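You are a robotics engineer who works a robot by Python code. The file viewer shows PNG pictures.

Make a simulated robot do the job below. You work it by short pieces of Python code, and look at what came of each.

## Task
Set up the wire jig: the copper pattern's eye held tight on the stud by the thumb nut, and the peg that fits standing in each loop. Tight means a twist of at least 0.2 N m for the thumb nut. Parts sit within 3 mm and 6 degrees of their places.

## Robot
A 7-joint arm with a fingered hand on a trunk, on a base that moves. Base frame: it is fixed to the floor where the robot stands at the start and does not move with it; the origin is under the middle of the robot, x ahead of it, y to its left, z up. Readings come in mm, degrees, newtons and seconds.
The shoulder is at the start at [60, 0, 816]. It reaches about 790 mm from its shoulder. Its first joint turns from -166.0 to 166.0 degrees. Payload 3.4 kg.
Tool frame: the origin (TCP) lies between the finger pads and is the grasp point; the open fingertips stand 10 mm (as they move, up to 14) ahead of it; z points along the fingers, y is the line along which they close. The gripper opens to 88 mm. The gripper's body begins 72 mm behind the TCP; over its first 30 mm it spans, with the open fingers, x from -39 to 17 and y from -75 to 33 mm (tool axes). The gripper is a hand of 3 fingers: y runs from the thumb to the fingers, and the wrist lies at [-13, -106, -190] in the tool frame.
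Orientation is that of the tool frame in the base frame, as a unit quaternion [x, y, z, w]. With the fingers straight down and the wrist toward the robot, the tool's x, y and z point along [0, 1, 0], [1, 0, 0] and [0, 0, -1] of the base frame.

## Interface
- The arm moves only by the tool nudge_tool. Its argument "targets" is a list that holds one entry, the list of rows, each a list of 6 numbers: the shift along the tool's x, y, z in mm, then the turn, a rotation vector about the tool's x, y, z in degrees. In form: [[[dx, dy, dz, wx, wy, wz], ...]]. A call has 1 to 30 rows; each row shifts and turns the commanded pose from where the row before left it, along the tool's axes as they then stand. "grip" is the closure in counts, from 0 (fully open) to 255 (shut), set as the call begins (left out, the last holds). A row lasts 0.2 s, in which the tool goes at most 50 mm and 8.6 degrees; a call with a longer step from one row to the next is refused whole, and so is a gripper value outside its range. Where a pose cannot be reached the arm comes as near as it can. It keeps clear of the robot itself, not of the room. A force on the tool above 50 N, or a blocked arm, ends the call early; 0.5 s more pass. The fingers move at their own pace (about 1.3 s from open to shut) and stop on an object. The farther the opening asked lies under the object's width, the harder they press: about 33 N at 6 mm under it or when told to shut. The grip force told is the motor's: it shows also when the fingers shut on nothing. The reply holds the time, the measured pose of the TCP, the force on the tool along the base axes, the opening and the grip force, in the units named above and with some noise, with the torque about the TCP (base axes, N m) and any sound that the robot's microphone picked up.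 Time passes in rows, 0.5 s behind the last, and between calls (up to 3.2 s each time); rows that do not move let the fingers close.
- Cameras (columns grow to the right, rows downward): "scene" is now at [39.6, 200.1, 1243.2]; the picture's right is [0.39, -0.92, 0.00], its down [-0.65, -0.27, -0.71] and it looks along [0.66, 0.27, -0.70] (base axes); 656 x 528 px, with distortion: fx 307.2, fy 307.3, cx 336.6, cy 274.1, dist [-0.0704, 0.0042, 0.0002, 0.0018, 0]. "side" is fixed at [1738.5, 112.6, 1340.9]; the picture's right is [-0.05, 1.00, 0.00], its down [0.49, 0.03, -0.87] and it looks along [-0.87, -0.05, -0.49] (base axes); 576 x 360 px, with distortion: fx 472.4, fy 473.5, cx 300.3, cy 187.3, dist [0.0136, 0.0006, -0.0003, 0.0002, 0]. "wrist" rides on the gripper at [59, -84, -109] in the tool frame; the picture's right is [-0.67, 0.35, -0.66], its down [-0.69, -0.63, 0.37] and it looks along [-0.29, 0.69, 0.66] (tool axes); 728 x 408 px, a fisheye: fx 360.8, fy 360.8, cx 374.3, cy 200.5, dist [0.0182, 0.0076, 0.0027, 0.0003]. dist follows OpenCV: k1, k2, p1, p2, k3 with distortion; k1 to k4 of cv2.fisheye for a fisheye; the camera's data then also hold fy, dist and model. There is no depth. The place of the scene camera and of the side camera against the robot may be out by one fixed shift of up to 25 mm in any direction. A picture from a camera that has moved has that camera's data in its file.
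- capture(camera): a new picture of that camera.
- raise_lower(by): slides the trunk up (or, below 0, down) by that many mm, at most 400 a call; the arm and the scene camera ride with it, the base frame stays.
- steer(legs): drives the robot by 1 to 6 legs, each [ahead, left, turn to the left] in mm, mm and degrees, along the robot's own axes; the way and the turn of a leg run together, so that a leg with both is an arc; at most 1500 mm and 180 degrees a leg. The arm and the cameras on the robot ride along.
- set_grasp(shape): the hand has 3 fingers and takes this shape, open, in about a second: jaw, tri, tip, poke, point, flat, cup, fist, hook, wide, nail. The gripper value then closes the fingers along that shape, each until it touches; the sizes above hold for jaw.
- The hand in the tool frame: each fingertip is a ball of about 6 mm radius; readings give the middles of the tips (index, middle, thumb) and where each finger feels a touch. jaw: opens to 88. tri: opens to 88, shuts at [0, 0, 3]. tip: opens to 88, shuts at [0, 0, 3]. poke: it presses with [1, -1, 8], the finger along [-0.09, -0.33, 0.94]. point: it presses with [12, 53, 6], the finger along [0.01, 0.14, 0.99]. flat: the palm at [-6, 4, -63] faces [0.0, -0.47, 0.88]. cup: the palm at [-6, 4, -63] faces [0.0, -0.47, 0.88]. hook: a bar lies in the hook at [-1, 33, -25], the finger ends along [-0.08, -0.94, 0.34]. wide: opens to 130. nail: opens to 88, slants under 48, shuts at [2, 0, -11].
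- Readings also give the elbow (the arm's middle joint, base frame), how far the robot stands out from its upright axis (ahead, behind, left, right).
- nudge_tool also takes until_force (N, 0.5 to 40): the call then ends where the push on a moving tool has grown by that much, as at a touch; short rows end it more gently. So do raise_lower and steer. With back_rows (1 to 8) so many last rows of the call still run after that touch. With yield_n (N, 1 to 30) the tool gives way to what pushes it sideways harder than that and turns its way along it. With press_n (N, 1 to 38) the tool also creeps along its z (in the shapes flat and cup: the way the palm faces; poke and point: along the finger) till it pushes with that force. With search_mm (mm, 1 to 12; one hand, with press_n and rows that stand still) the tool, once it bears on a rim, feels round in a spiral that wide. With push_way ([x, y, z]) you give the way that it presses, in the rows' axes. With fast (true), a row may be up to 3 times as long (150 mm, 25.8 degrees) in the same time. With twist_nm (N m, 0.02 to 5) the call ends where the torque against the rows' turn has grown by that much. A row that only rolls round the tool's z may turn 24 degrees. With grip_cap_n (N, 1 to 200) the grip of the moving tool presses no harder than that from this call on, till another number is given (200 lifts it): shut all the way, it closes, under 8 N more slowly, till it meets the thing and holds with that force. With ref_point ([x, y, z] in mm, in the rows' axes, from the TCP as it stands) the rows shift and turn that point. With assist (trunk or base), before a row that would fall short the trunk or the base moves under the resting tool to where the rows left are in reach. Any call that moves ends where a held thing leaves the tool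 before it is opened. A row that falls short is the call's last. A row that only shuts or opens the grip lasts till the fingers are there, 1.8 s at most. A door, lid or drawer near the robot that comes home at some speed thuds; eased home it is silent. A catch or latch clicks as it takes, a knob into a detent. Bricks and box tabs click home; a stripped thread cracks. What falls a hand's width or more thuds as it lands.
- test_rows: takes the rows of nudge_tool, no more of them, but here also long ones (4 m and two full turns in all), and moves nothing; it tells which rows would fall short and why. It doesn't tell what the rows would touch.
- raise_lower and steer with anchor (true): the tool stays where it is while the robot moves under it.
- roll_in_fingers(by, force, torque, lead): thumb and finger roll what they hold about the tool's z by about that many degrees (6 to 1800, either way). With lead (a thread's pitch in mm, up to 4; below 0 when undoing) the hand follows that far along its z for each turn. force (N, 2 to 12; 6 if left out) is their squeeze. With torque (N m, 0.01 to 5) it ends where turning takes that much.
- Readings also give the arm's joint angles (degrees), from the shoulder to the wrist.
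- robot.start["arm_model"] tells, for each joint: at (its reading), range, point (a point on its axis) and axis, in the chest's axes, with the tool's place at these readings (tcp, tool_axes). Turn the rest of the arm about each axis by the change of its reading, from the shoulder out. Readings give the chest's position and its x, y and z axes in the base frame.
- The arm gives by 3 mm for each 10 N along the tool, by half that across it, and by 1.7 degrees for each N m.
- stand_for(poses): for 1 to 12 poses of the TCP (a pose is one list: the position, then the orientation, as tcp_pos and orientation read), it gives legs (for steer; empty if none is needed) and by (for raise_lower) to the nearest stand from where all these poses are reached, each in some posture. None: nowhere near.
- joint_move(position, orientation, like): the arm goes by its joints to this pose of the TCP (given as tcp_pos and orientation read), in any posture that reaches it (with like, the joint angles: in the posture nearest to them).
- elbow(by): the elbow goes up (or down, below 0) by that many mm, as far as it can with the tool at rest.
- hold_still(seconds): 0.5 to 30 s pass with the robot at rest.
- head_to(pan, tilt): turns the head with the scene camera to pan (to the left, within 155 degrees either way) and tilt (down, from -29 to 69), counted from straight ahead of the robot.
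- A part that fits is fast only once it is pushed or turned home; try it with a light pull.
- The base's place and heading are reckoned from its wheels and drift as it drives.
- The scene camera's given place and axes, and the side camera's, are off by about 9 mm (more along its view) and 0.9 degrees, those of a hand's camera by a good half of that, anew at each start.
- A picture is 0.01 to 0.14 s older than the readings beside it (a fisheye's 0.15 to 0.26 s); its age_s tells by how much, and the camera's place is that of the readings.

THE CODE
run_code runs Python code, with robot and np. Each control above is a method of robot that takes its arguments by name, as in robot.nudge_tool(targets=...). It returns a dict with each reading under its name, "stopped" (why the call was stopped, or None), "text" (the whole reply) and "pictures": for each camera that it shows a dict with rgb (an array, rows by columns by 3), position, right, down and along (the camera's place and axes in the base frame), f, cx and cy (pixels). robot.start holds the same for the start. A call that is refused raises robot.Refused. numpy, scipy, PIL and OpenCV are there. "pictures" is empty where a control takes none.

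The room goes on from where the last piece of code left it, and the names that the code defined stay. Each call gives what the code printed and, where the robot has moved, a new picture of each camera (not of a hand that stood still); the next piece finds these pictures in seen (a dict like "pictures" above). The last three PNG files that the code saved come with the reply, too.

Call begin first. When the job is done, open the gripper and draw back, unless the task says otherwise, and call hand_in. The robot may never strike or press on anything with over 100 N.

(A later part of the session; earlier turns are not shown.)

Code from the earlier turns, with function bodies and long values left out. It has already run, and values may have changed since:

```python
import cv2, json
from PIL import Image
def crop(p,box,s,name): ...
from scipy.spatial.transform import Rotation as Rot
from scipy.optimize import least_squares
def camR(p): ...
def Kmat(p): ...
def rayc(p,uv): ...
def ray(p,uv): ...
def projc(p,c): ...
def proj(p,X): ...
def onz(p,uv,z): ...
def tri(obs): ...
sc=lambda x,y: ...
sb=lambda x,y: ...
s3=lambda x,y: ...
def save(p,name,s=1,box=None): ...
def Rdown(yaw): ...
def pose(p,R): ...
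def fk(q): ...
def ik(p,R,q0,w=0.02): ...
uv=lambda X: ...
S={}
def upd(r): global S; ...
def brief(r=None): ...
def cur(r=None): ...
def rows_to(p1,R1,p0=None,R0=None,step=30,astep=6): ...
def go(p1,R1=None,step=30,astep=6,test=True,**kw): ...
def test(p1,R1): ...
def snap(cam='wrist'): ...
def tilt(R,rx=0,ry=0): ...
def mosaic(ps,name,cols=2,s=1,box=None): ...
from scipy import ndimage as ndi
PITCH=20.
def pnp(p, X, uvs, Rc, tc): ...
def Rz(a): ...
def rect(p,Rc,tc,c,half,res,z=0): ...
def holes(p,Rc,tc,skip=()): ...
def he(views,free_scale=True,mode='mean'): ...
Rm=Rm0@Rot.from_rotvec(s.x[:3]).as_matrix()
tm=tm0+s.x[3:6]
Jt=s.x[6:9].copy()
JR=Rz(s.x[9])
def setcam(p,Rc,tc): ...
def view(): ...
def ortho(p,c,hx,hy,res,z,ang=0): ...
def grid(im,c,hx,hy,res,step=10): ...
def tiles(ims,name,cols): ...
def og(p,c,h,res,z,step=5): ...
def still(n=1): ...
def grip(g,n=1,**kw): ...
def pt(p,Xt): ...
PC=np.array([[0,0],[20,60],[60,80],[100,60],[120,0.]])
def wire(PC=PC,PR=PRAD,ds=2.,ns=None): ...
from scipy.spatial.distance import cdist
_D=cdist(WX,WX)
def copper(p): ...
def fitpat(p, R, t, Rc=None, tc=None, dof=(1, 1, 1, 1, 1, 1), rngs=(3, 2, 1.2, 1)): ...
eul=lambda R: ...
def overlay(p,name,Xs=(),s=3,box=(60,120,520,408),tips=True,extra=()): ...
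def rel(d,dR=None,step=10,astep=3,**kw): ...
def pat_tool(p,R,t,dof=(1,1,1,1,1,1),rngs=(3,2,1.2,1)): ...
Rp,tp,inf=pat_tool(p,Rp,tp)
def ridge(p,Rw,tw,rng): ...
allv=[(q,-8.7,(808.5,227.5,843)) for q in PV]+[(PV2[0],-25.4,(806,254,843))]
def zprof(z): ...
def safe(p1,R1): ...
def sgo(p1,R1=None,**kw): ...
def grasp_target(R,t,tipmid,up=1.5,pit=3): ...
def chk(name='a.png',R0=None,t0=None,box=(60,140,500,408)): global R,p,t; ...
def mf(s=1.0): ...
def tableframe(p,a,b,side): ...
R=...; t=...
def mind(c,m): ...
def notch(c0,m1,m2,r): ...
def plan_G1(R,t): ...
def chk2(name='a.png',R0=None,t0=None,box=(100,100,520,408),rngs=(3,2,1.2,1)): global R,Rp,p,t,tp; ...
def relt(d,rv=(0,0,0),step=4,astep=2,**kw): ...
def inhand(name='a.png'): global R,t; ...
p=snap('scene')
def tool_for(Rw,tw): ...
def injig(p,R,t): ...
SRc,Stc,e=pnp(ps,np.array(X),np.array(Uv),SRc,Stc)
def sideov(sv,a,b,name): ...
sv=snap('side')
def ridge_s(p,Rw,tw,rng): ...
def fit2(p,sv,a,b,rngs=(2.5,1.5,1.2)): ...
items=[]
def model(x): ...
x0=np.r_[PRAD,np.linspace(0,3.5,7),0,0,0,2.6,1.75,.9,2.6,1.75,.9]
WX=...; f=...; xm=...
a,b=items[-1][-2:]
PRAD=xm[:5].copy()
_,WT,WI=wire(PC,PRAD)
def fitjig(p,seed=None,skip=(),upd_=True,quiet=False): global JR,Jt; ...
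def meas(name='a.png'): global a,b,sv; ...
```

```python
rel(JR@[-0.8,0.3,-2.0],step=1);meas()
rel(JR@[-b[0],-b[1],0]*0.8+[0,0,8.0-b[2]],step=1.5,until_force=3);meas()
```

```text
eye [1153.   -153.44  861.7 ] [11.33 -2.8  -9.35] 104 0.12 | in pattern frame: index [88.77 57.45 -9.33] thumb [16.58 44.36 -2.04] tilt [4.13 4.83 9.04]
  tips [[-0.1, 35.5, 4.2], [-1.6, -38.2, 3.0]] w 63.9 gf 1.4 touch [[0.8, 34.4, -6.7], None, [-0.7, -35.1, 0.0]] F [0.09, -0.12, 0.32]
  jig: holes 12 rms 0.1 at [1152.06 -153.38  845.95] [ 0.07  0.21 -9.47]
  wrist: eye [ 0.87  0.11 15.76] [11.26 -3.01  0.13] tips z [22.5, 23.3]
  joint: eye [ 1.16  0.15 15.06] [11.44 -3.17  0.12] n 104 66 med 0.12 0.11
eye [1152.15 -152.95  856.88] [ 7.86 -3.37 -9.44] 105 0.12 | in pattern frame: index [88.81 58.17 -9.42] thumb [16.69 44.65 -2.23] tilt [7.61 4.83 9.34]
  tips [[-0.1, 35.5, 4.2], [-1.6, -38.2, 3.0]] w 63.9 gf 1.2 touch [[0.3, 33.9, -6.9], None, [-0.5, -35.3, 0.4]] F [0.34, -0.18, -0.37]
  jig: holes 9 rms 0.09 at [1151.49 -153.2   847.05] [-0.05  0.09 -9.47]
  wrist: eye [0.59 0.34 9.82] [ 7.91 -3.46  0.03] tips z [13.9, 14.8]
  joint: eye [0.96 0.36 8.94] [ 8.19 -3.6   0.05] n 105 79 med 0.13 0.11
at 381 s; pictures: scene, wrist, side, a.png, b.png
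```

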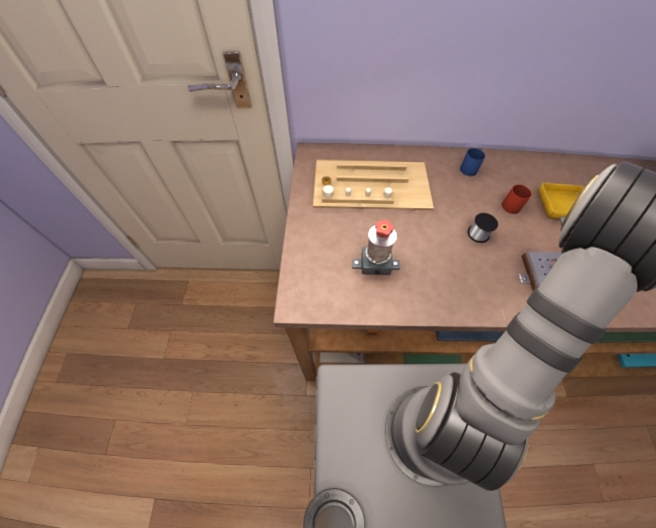

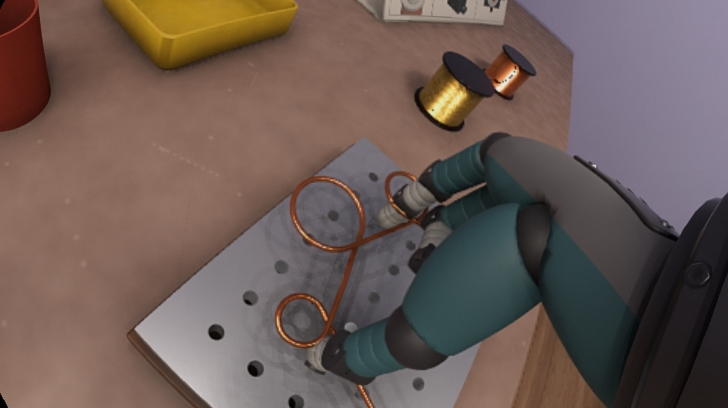

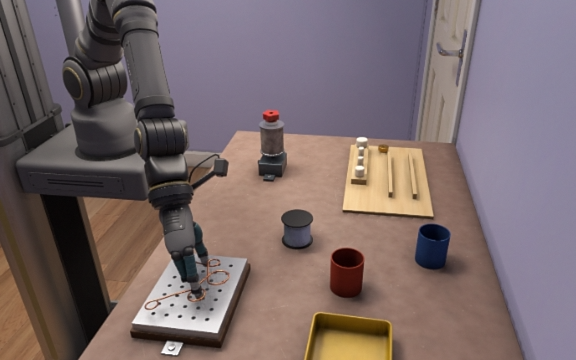

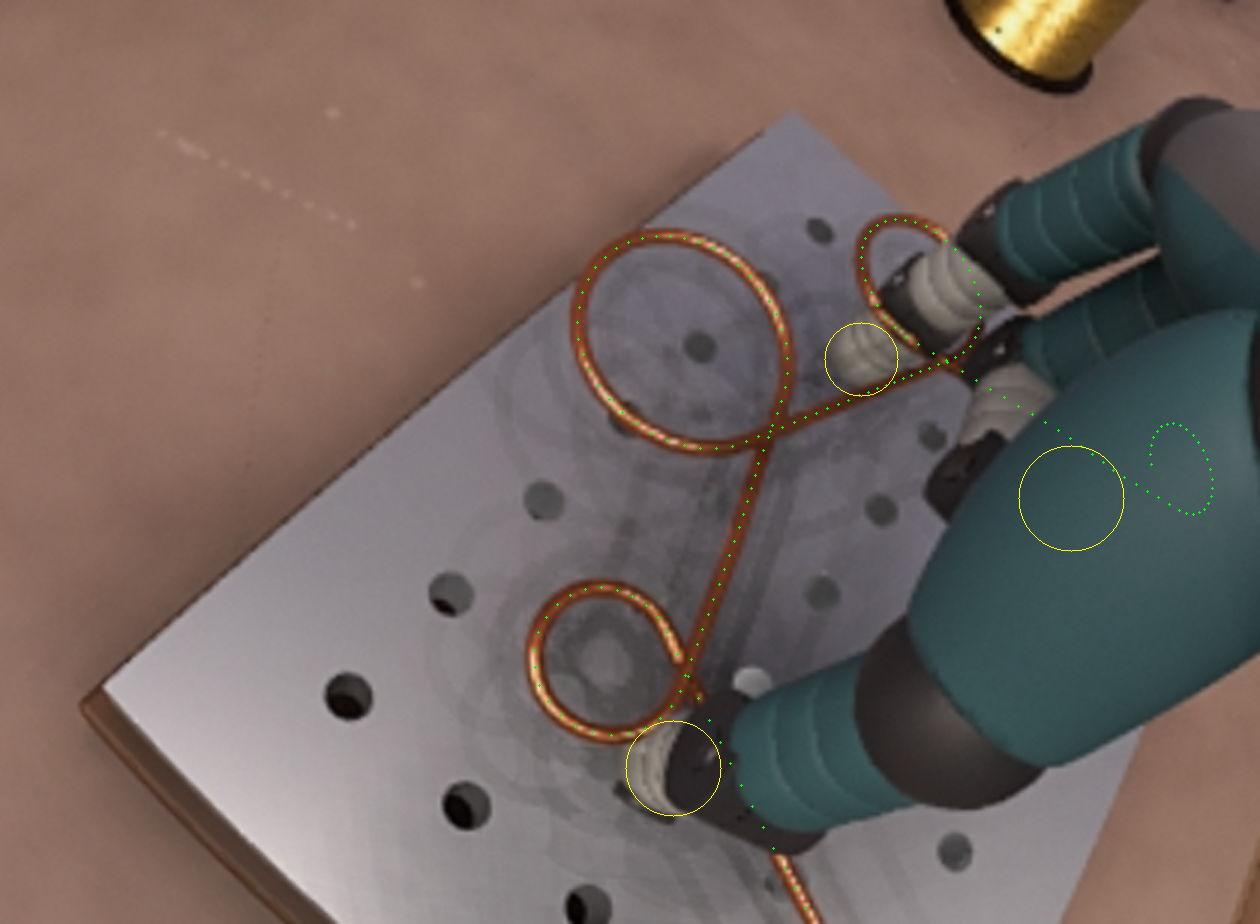

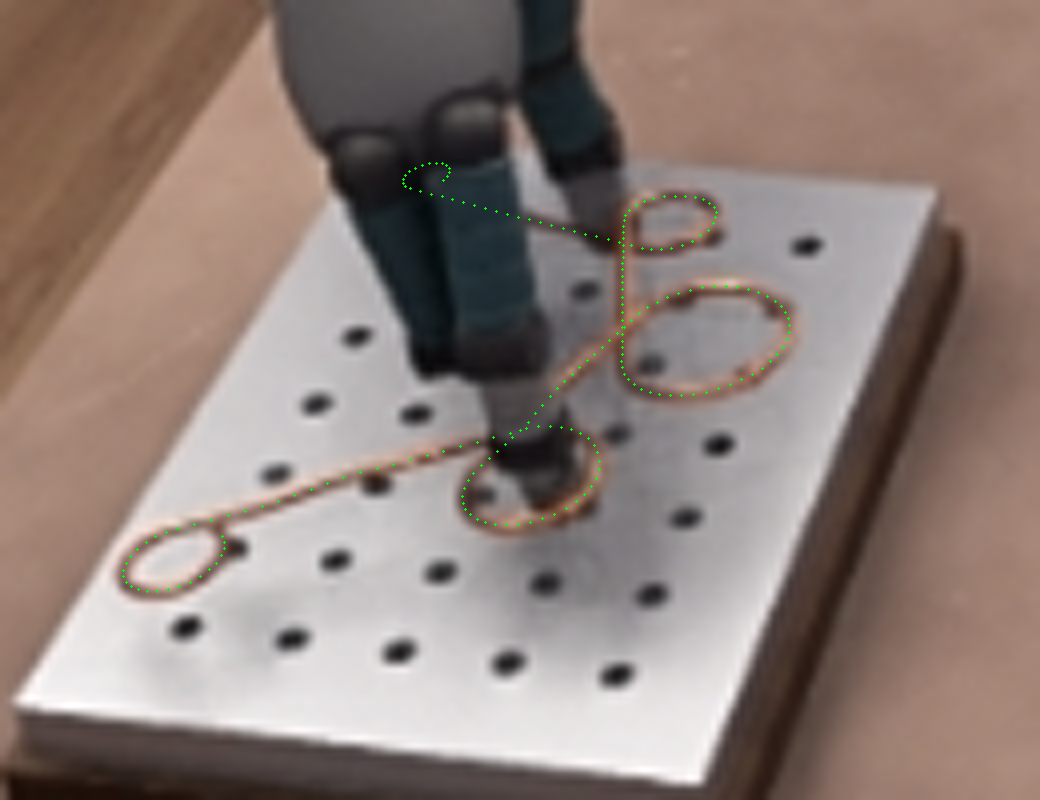

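```python
rel(JR@[-0.9,-0.4,0],step=.5);meas()
rel(JR@[-b[0]*.6,-b[1]*.6,-3],step=1,until_force=3);meas()
```

```text
eye [1151.62 -152.27  854.04] [10.25 -3.03 -9.35] 105 0.11 | in pattern frame: index [88.8  57.67 -9.39] thumb [16.63 44.5  -2.09] tilt [5.25 4.86 9.09]
  tips [[-0.1, 35.5, 4.2], [-1.6, -38.2, 3.0]] w 63.9 gf 1.1 touch [[0.5, 34.3, -6.9], None, [-0.1, -35.9, 0.5]] F [-0.29, -0.16, 0.35]
  jig: holes 9 rms 0.09 at [1151.71 -152.69  846.32] [ 0.02  0.06 -9.49]
  wrist: eye [-0.17  0.4   7.72] [10.24 -3.1   0.14] tips z [13.5, 14.5]
  joint: eye [0.15 0.44 6.89] [10.47 -3.28  0.15] n 105 71 med 0.13 0.1
eye [1152.   -153.11  851.95] [10.1  -2.96 -9.34] 105 0.12 | in pattern frame: index [88.82 57.7  -9.4 ] thumb [16.65 44.48 -2.2 ] tilt [5.32 4.78 9.12]
  tips [[-0.1, 35.5, 4.2], [-1.6, -38.2, 3.0]] w 63.9 gf 1.8 touch [[0.8, 34.7, -6.5], None, [-0.6, -35.1, 0.3]] F [0.32, -0.15, 0.15]
  jig: holes 8 rms 0.09 at [1152.2  -152.99  846.66] [-0.14  0.07 -9.47]
  wrist: eye [-0.19 -0.17  5.3 ] [10.25 -3.03  0.12] tips z [11.0, 11.9]
  joint: eye [ 0.16 -0.14  4.47] [10.43 -3.21  0.12] n 105 77 med 0.13 0.12
at 385 s; pictures: scene, wrist, side, a.png, b.png
```

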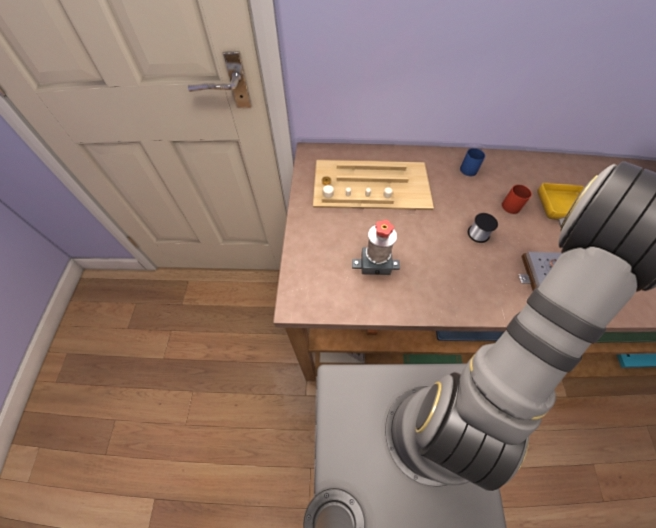

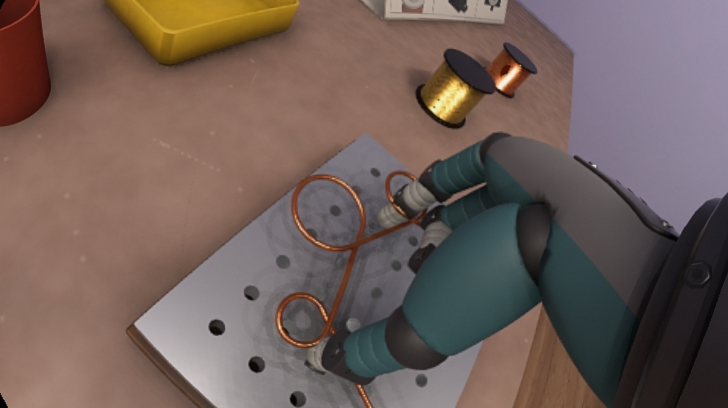

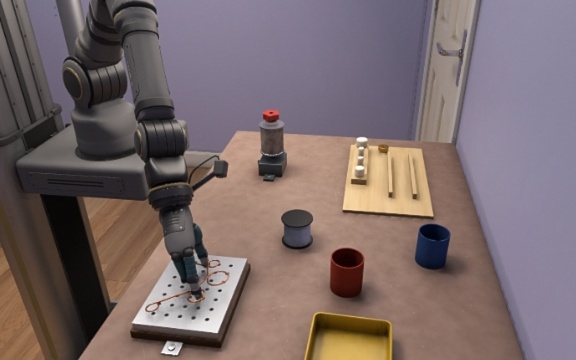

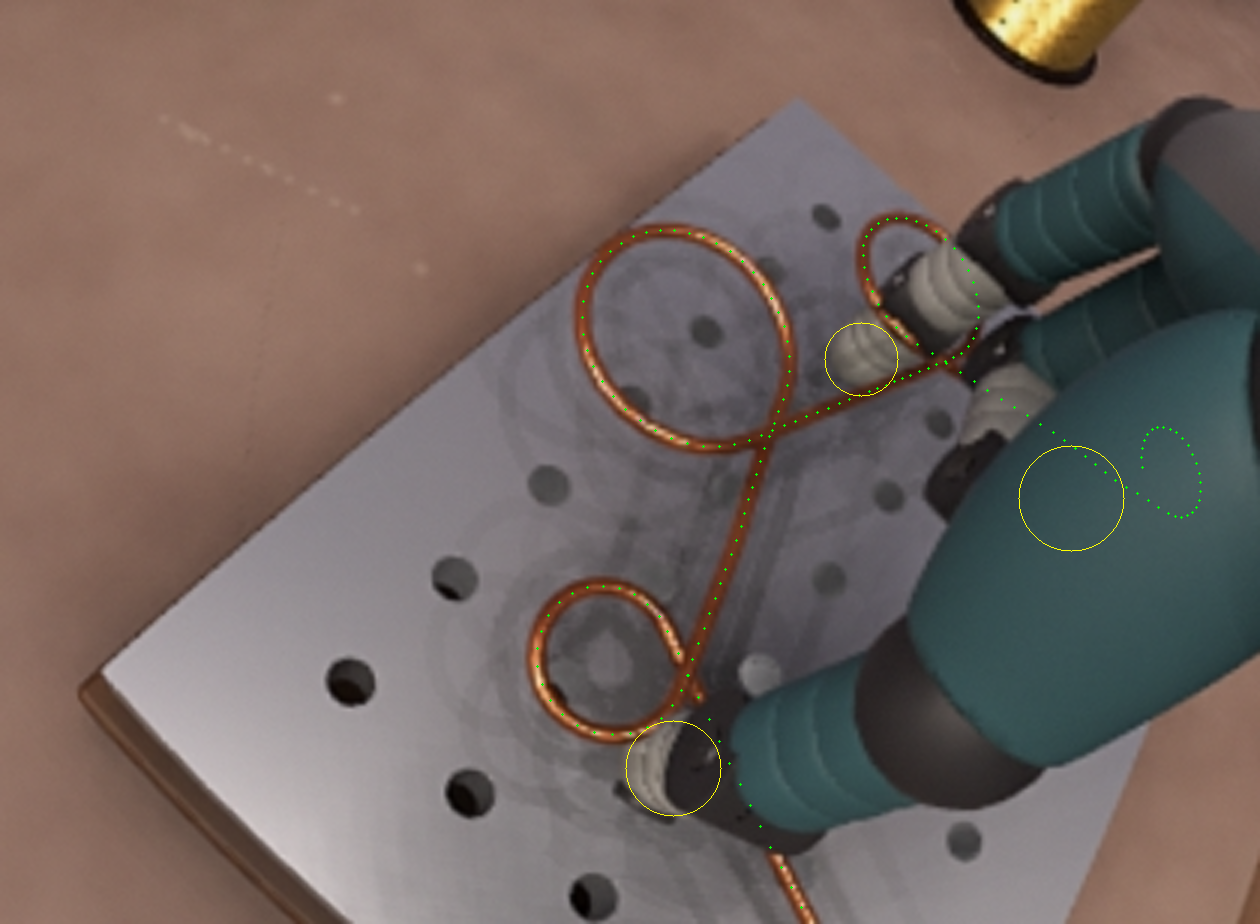

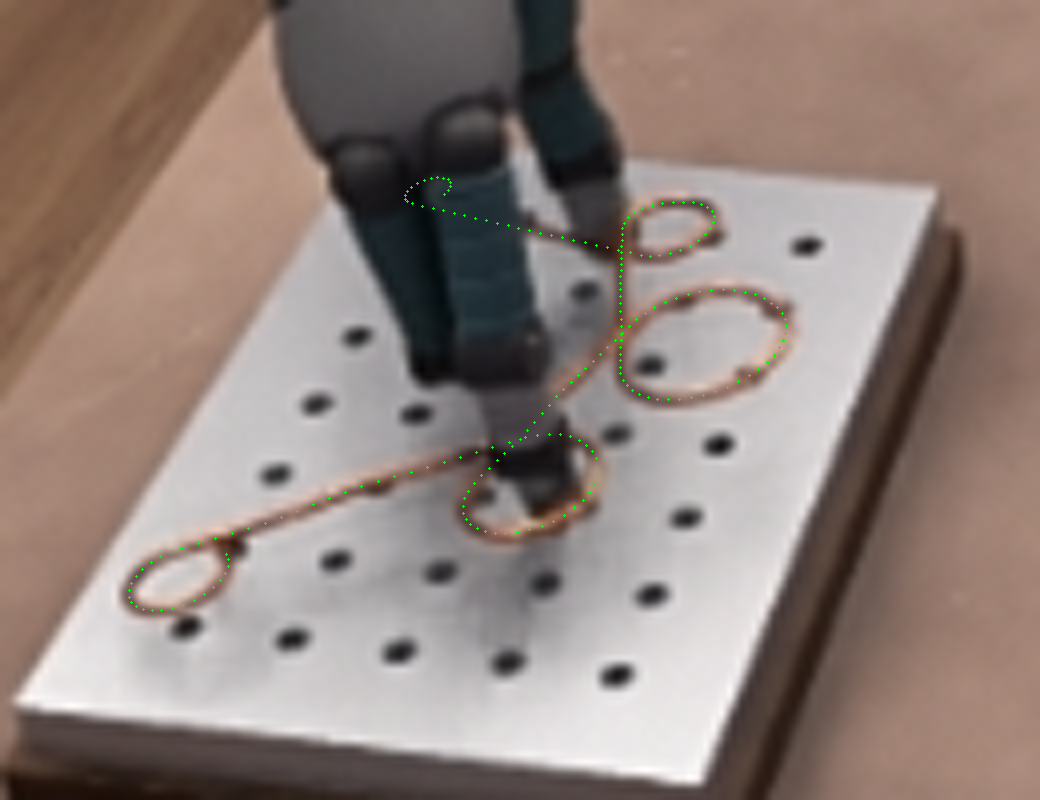

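```python
def rot_about(c,rv,d=(0,0,0),**kw):
    p0,R0=cur();Q=Rot.from_rotvec(np.radians(rv)).as_matrix();return rel(Q@(p0-c)+c-p0+np.array(d,float),dR=rv,**kw)
eye=cur()[0]+cur()[1]@tp
rot_about(eye,JR@[-2.3,0,0],d=(0,0,-2.3),step=1,astep=.5,until_force=3);meas()
ims=[]
for g_ in (66,54,42,28):
    grip(g_,3,grip_cap_n=3);p=view();ims.append(p);print(g_,S['fingertips'][::2],S.get('touch'))
mosaic(ims,'a.png',2,2.2,(180,120,500,408));save(snap('side'),'b.png',8,(130,235,260,335))
```

```text
eye [1151.16 -153.75  849.1 ] [ 8.07 -3.09 -8.81] 105 0.12 | in pattern frame: index [88.75 57.69 -9.37] thumb [16.6  44.46 -2.  ] tilt [5.34 4.92 9.14]
  tips [[-0.1, 35.5, 4.2], [-1.6, -38.2, 3.0]] w 63.9 gf 1.4 touch [[1.6, 34.5, -7.5], None, [-1.0, -34.6, -0.9]] F [-0.24, 0.05, -0.12]
  jig: holes 9 rms 0.15 at [1151.87 -153.89  846.18] [ 0.29  0.17 -9.35]
  wrist: eye [-0.73  0.03  2.92] [ 7.77 -3.25  0.55] tips z [6.5, 7.9]
  joint: eye [-0.41  0.08  1.75] [ 8.39 -3.36  0.58] n 105 75 med 0.13 0.14
66 [[-0.8, 36.1, 2.9], [-0.9, -38.6, 2.0]] [[1.1, 33.3, -7.0], None, [0.1, -36.0, 0.5]]
54 [[-0.2, 41.0, 3.2], [0.5, -42.3, 2.1]] None
42 [[0.2, 43.2, 2.8], [0.3, -44.3, 2.1]] None
28 [[0.3, 44.6, 3.1], [0.0, -45.8, 2.1]] None
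at 394 s; pictures: scene, wrist, side, a.png, b.png
```

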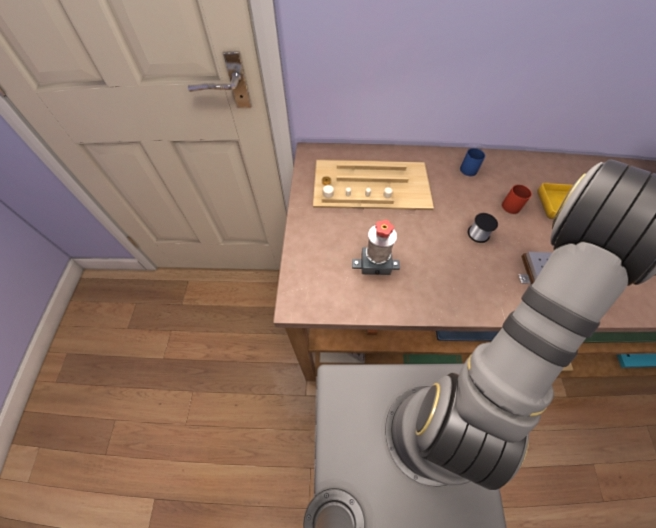

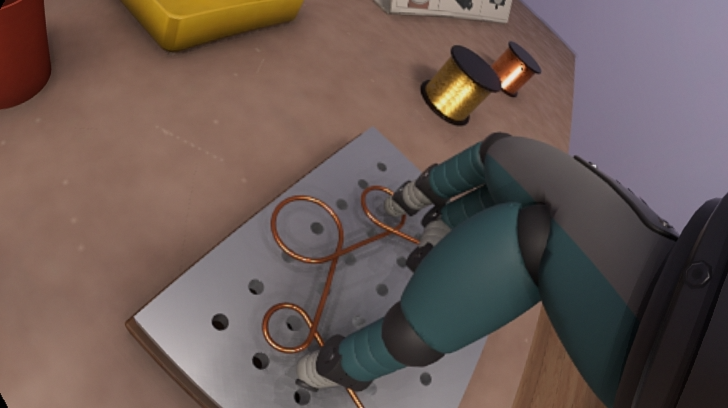

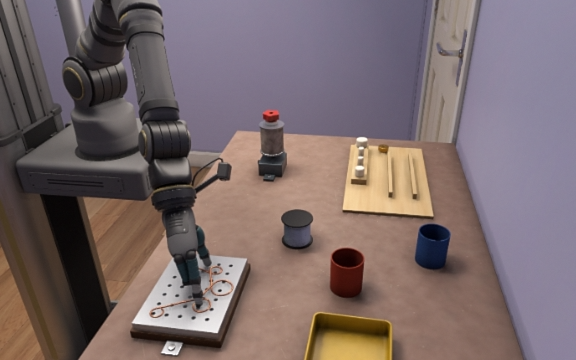

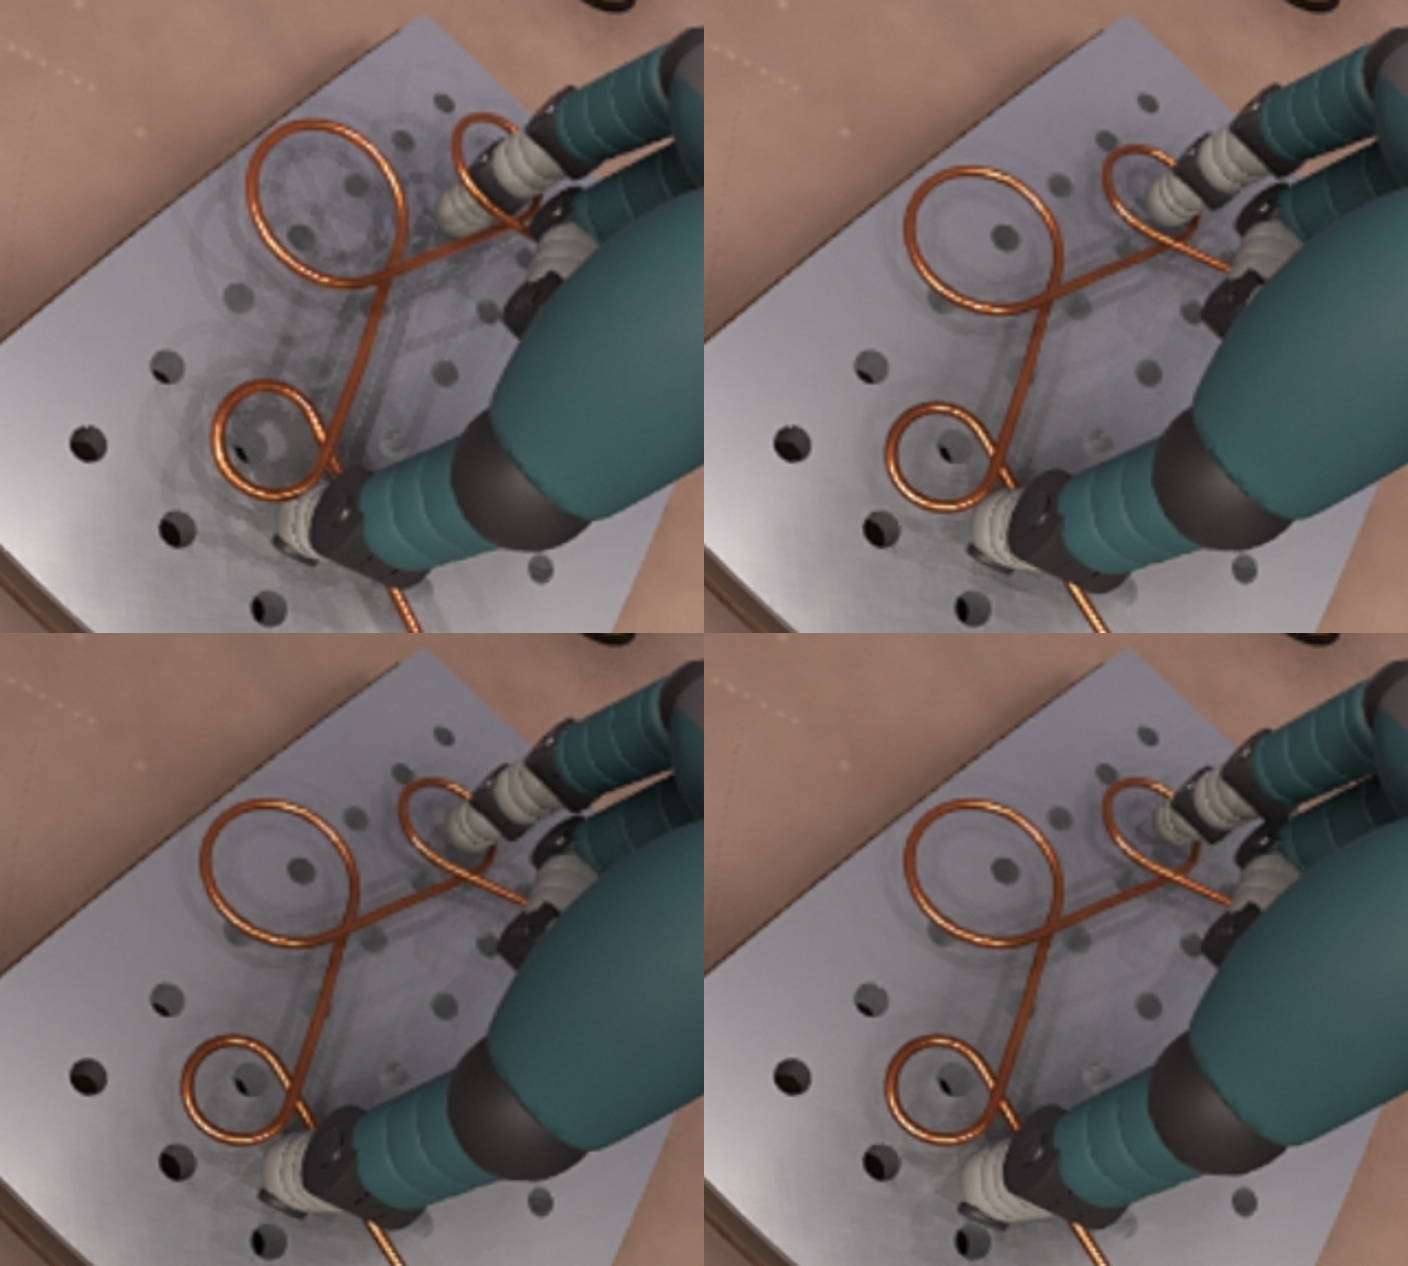

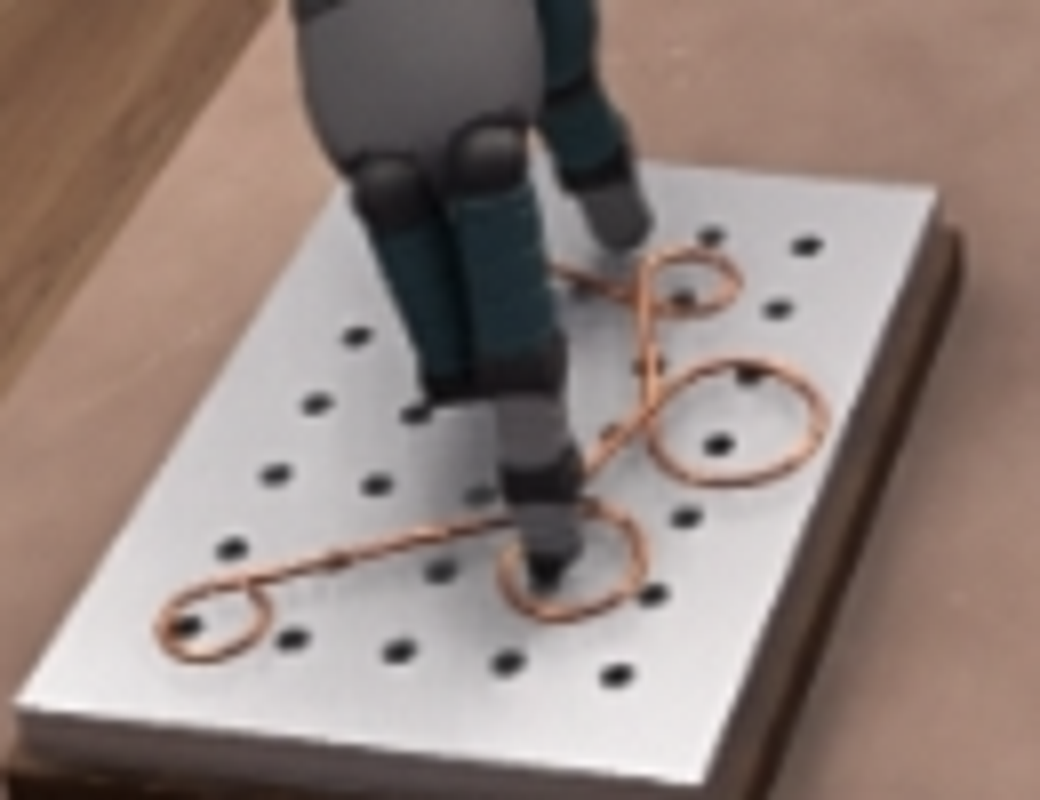

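```python
rel((0,0,25),step=4);rel((0,0,30),step=10)
VIEWJ=lambda:Jt+JR@[78,5,75]
def jigview(pos=None,yaw=45,name='a.png',go_=True):
    global p,a,b
    if go_:sgo(VIEWJ() if pos is None else Jt+JR@pos,Rdown(eul(JR)[2]+yaw),step=20)
    p=view();fitjig(p)
    a,b,inf=fitpat(p,a,b,p['Rc'],p['tc'],dof=(1,1,0,0,0,1),rngs=(4,3,2,1.2,1))
    a6,b6,inf6=fitpat(p,a,b,p['Rc'],p['tc'],rngs=(1,))
    off=(np.c_[PC,np.zeros(5)]@a.T+b)[:,:2]-PC
    print('  flat: yaw',eul(a)[2].round(2),'n',inf['n'],inf['med'],'offsets',off.round(2).tolist(),'| free:',b6,eul(a6),inf6['med'])
    im,_,_=rect(p,p['Rc'],p['tc'],(60,40),80,.16,1.1);im=np.ascontiguousarray(np.clip(im[::-1],0,255).astype(np.uint8))[100:870]
    for x in WX@a.T+b:cv2.circle(im,(int(round((x[0]+20)/.16)),int(round((120-x[1])/.16))-100),1,(0,255,0),-1)
    Image.fromarray(im).save(name)
a,b=Rz(3),np.array([0,0,1.1]);jigview()
```

```text
jig: holes 23 rms 0.08 at [1151.58 -153.3   846.24] [ 0.01  0.08 -9.51]
  flat: yaw 2.44 n 166 0.15 offsets [[-1.03, -0.18], [-3.61, 0.62], [-4.5, 2.31], [-3.68, 4.03], [-1.14, 4.94]] | free: [-1.12 -0.17  1.14] [-0.16 -0.18  2.4 ] 0.09
at 399 s; pictures: scene, wrist, side, a.png
```

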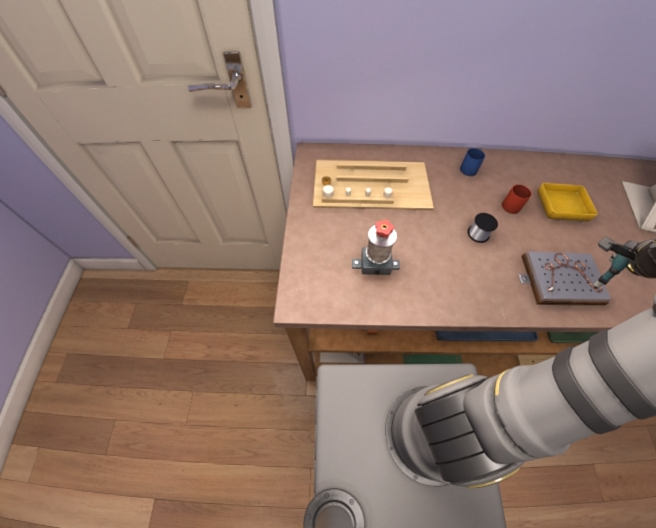

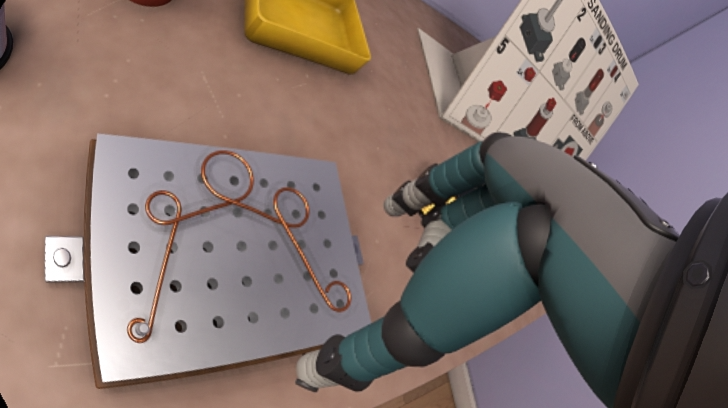

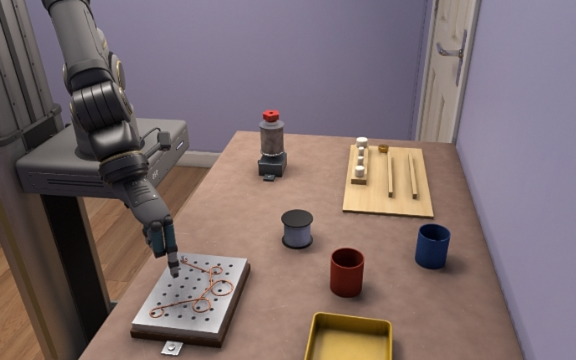

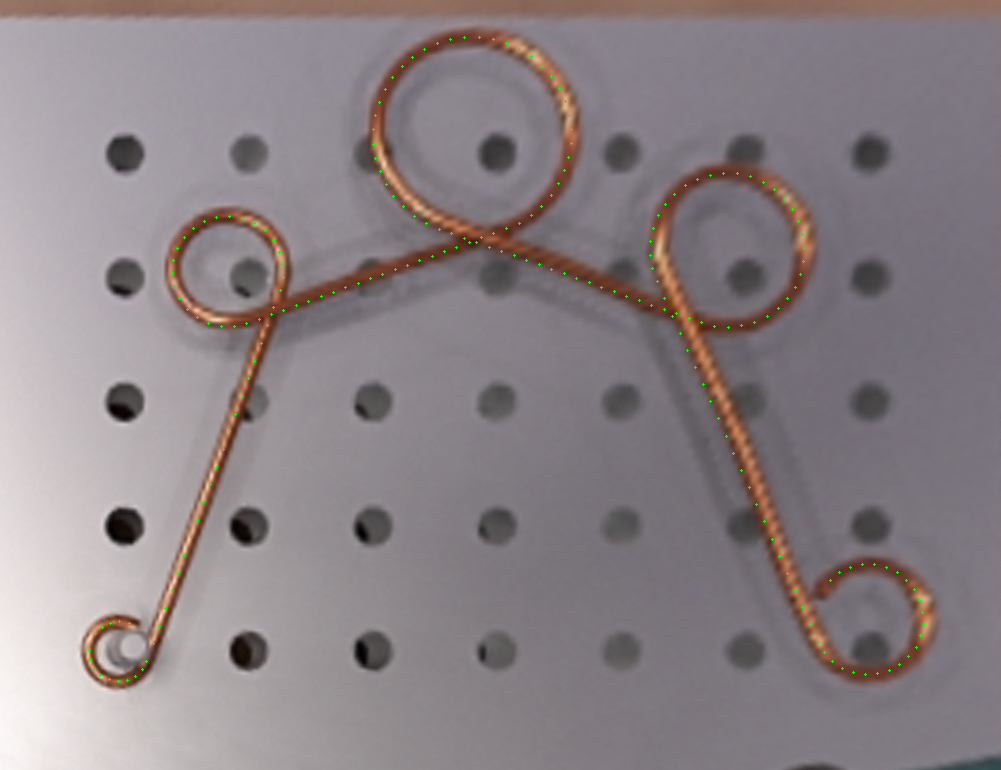

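```python
upd(robot.set_grasp(shape='poke'));grip(0,6,grip_cap_n=200);print(S['fingertips'],S['grip_width'])
def tipjig(p): # index tip in the jig frame, by the picture
    x=Rm.T@(np.array(p['S']['fingertips'][0])-tm);return p['Rc']@x+p['tc']
Rq=Rdown(eul(JR)[2]+55);ft=np.array(S['fingertips'][0])
sgo(Jt+JR@[58,81,40]-Rq@ft,Rq,step=15);sgo(Jt+JR@[58,81,14]-Rq@ft,Rq,step=8)
jigview(go_=False);print('tip',tipjig(p));overlay(p,'b.png');
```

```text
[[1.6, 1.1, 3.3], [-6.5, -4.0, -40.1], [4.4, -3.4, -33.9]] 0.1
  jig: holes 8 rms 0.06 at [1151.04 -153.11  846.86] [-0.47  0.06 -9.57]
  flat: yaw 2.51 n 82 0.12 offsets [[-0.93, -0.23], [-3.58, 0.59], [-4.49, 2.32], [-3.65, 4.1], [-1.04, 5.03]] | free: [-1.06 -0.23  1.06] [ 0.09 -0.15  2.47] 0.09
tip [58.03 82.06 14.46]
at 405 s; pictures: scene, wrist, side, a.png, b.png
```

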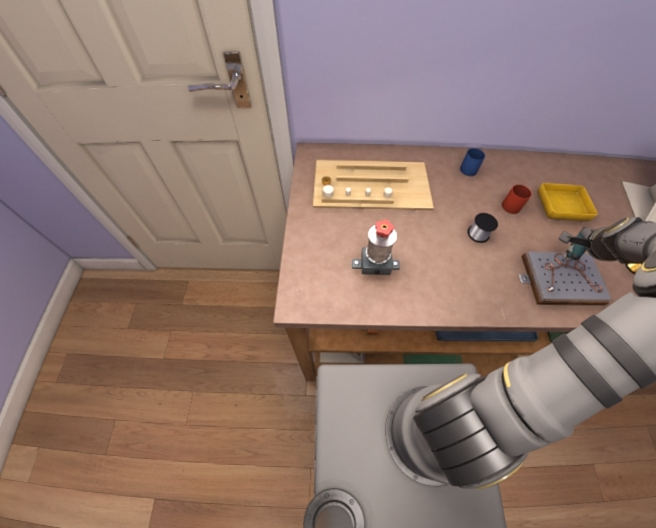

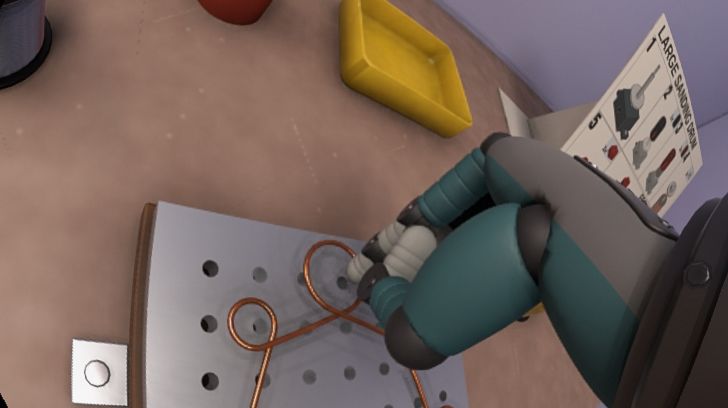

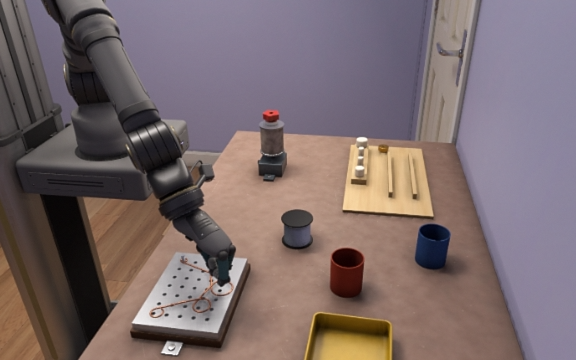

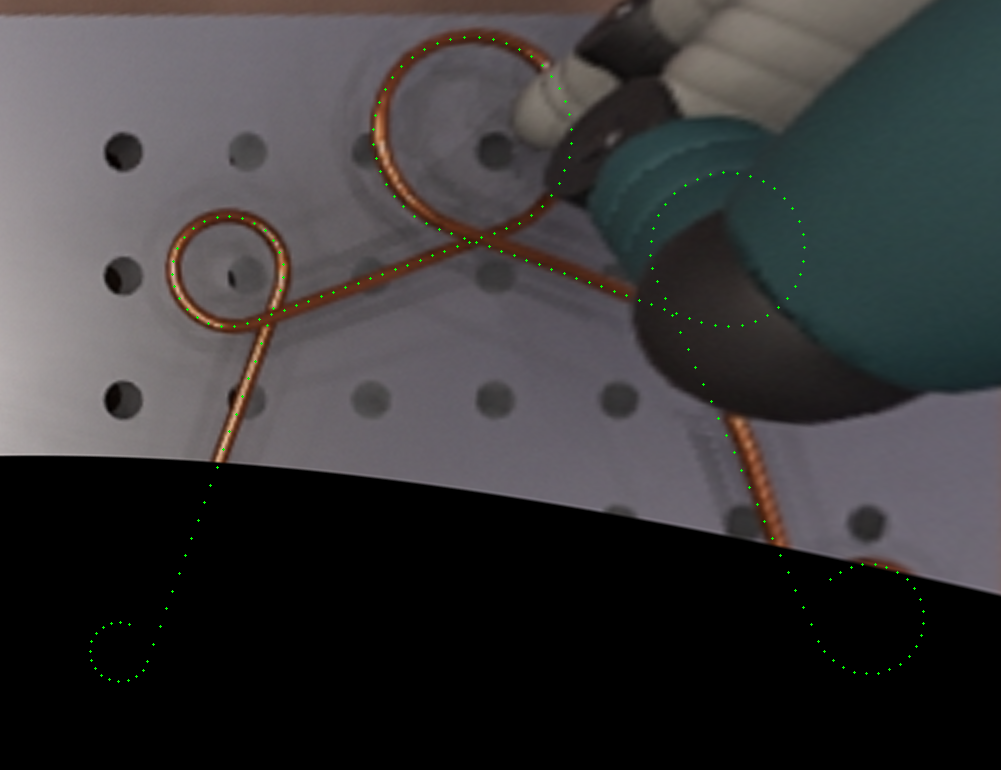

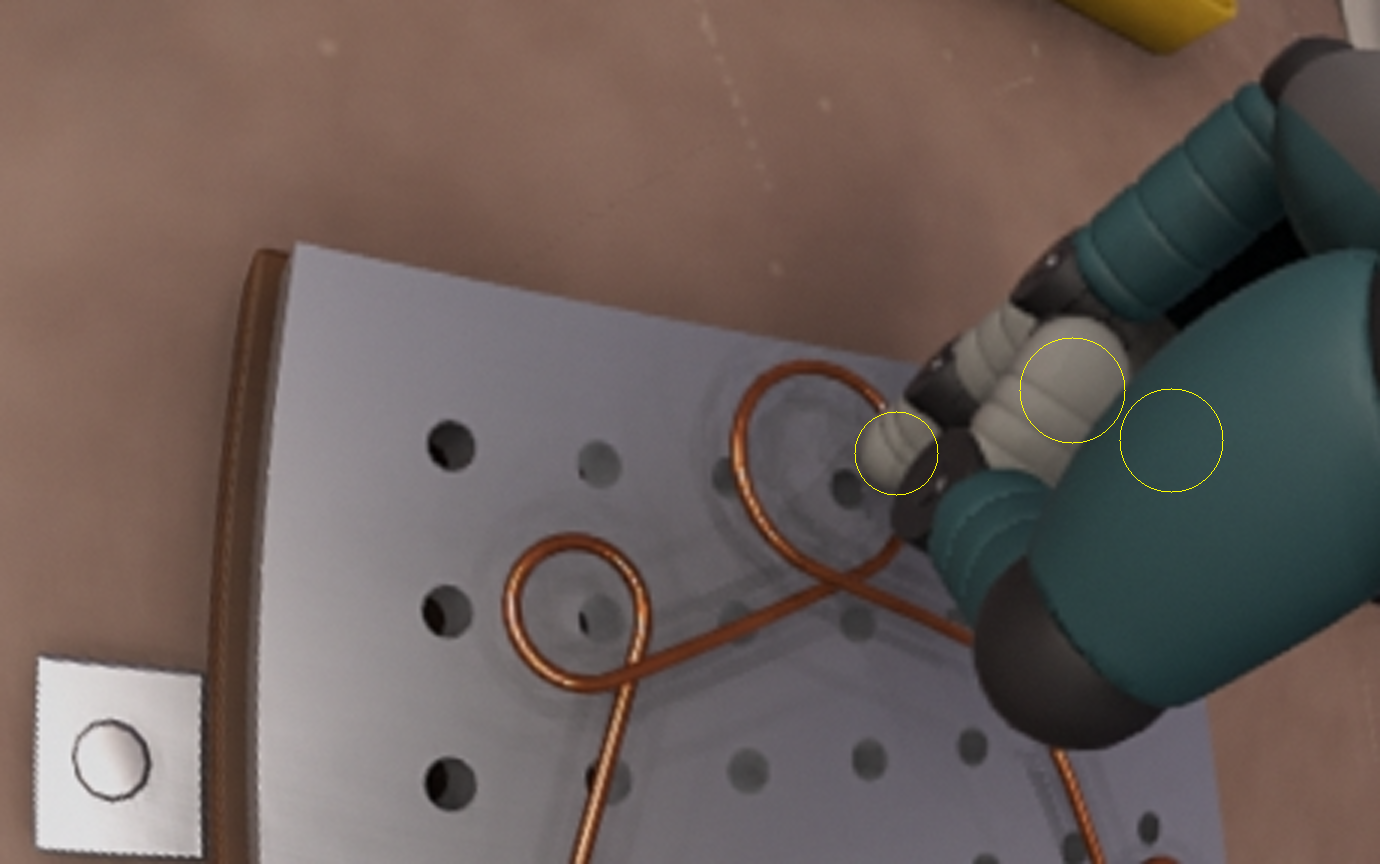

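```python
def look(name=None,pr=True):
    global p,a,b,off,tipj
    p=view();fitjig(p,quiet=True)
    a,b,inf=fitpat(p,a,b,p['Rc'],p['tc'],dof=(1,1,0,0,0,1),rngs=(2.5,1.2,1))
    off=(np.c_[PC,np.zeros(5)]@a.T+b)[:,:2]-PC;tipj=tipjig(p)
    if pr:print('tip',tipj,'yaw %.2f'%eul(a)[2],'eye',off[0],'L1',off[1],'L2',off[2],'L3',off[3],'L4',off[4],inf['n'],inf['med'],'F',np.array(S.get('mean force')),'touch',S.get('touch') is not None)
def relj(d,**kw): return rel(JR@np.array(d,float),**kw)
relj((-3,2,-3),step=2);r=relj((0,0,-8),step=1,until_force=1.5);look()
relj((0,0,1.2),step=1);look()
```

```text
STOPPED stopped in row 8: the force on the tool changed by as much as was asked; the commanded pose now lies on the row's line, as far along as the tool got
tip [53.96 82.58  6.03] yaw 2.50 eye [-0.96 -0.22] L1 [-3.59  0.59] L2 [-4.5   2.31] L3 [-3.66  4.07] L4 [-1.07  5.  ] 69 0.13 F [-0.24  0.28  1.03] touch True
tip [53.31 82.09  7.54] yaw 2.50 eye [-0.98 -0.24] L1 [-3.61  0.58] L2 [-4.52  2.3 ] L3 [-3.69  4.06] L4 [-1.09  4.99] 71 0.11 F [-0.16 -0.36 -0.3 ] touch False
at 410 s; pictures: scene, wrist, side
```

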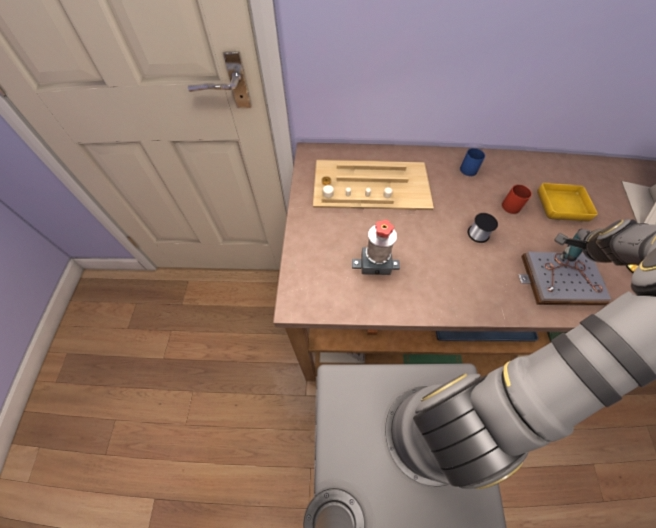

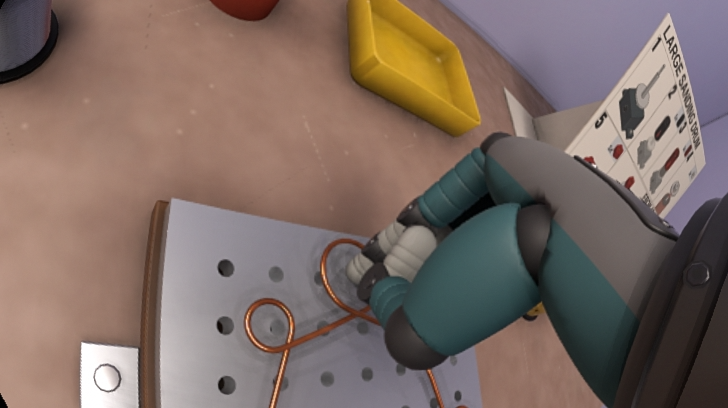

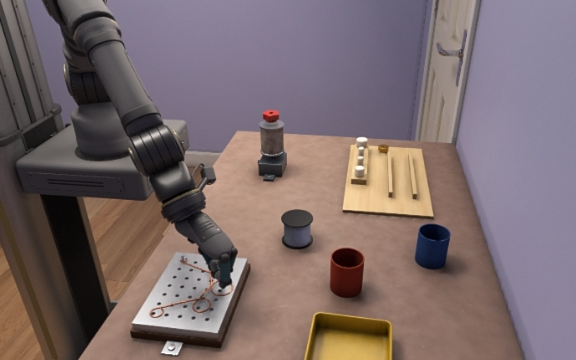

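```python
ZT=6.6
relj(np.array([63.2,77.2,ZT])-tipj,step=2,until_force=2);look()
for i in range(12):
    need=-off[2];n=np.linalg.norm(need)
    d=np.array([np.cos(np.radians(-28)),np.sin(np.radians(-28))]);rem=need@d
    if rem<0.35:break
    st=min(1.2,max(0.4,rem*0.6));relj([*(d*st),np.clip(ZT-tipj[2],-.4,.4)*.7],step=.5);look()
    if abs(S['mean force'][2])>2.5:break
```

```text
tip [63.43 78.08  6.15] yaw 2.48 eye [-0.99 -0.21] L1 [-3.61  0.6 ] L2 [-4.51  2.31] L3 [-3.68  4.06] L4 [-1.1   4.99] 82 0.13 F [-0.29 -0.1   0.45] touch True
tip [63.54 76.67  6.  ] yaw 2.20 eye [-1.04 -0.24] L1 [-3.35  0.48] L2 [-4.15  2.  ] L3 [-3.41  3.55] L4 [-1.12  4.37] 80 0.13 F [-0.18  0.19  0.55] touch True
tip [65.16 76.57  6.84] yaw 1.53 eye [-0.9  -0.13] L1 [-2.51  0.38] L2 [-3.05  1.44] L3 [-2.53  2.51] L4 [-0.94  3.06] 84 0.12 F [-0.07  0.13  0.24] touch False
tip [65.5  75.92  6.43] yaw 1.13 eye [-0.79 -0.11] L1 [-1.97  0.28] L2 [-2.38  1.06] L3 [-1.99  1.85] L4 [-0.81  2.26] 84 0.12 F [-0.17 -0.07 -0.22] touch False
tip [66.42 74.85  6.06] yaw 0.38 eye [-0.48 -0.  ] L1 [-0.88  0.13] L2 [-1.01  0.39] L3 [-0.88  0.66] L4 [-0.48  0.79] 83 0.12 F [0.25 0.34 0.58] touch True
tip [67.2  74.83  8.1 ] yaw 0.19 eye [-0.53  0.06] L1 [-0.73  0.13] L2 [-0.79  0.26] L3 [-0.73  0.39] L4 [-0.53  0.45] 84 0.12 F [-0.3   0.16  0.01] touch False
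tip [67.2  74.83  8.11] yaw 0.18 eye [-0.53  0.07] L1 [-0.72  0.13] L2 [-0.78  0.26] L3 [-0.72  0.38] L4 [-0.54  0.44] 84 0.12 F [ 0.06 -0.07  0.14] touch False
tip [68.35 74.5   7.89] yaw -0.38 eye [-0.23  0.22] L1 [0.16 0.09] L2 [ 0.29 -0.18] L3 [ 0.16 -0.44] L4 [-0.24 -0.57] 83 0.13 F [ 0.12  0.4  -0.35] touch False
at 421 s; pictures: scene, wrist, side
```

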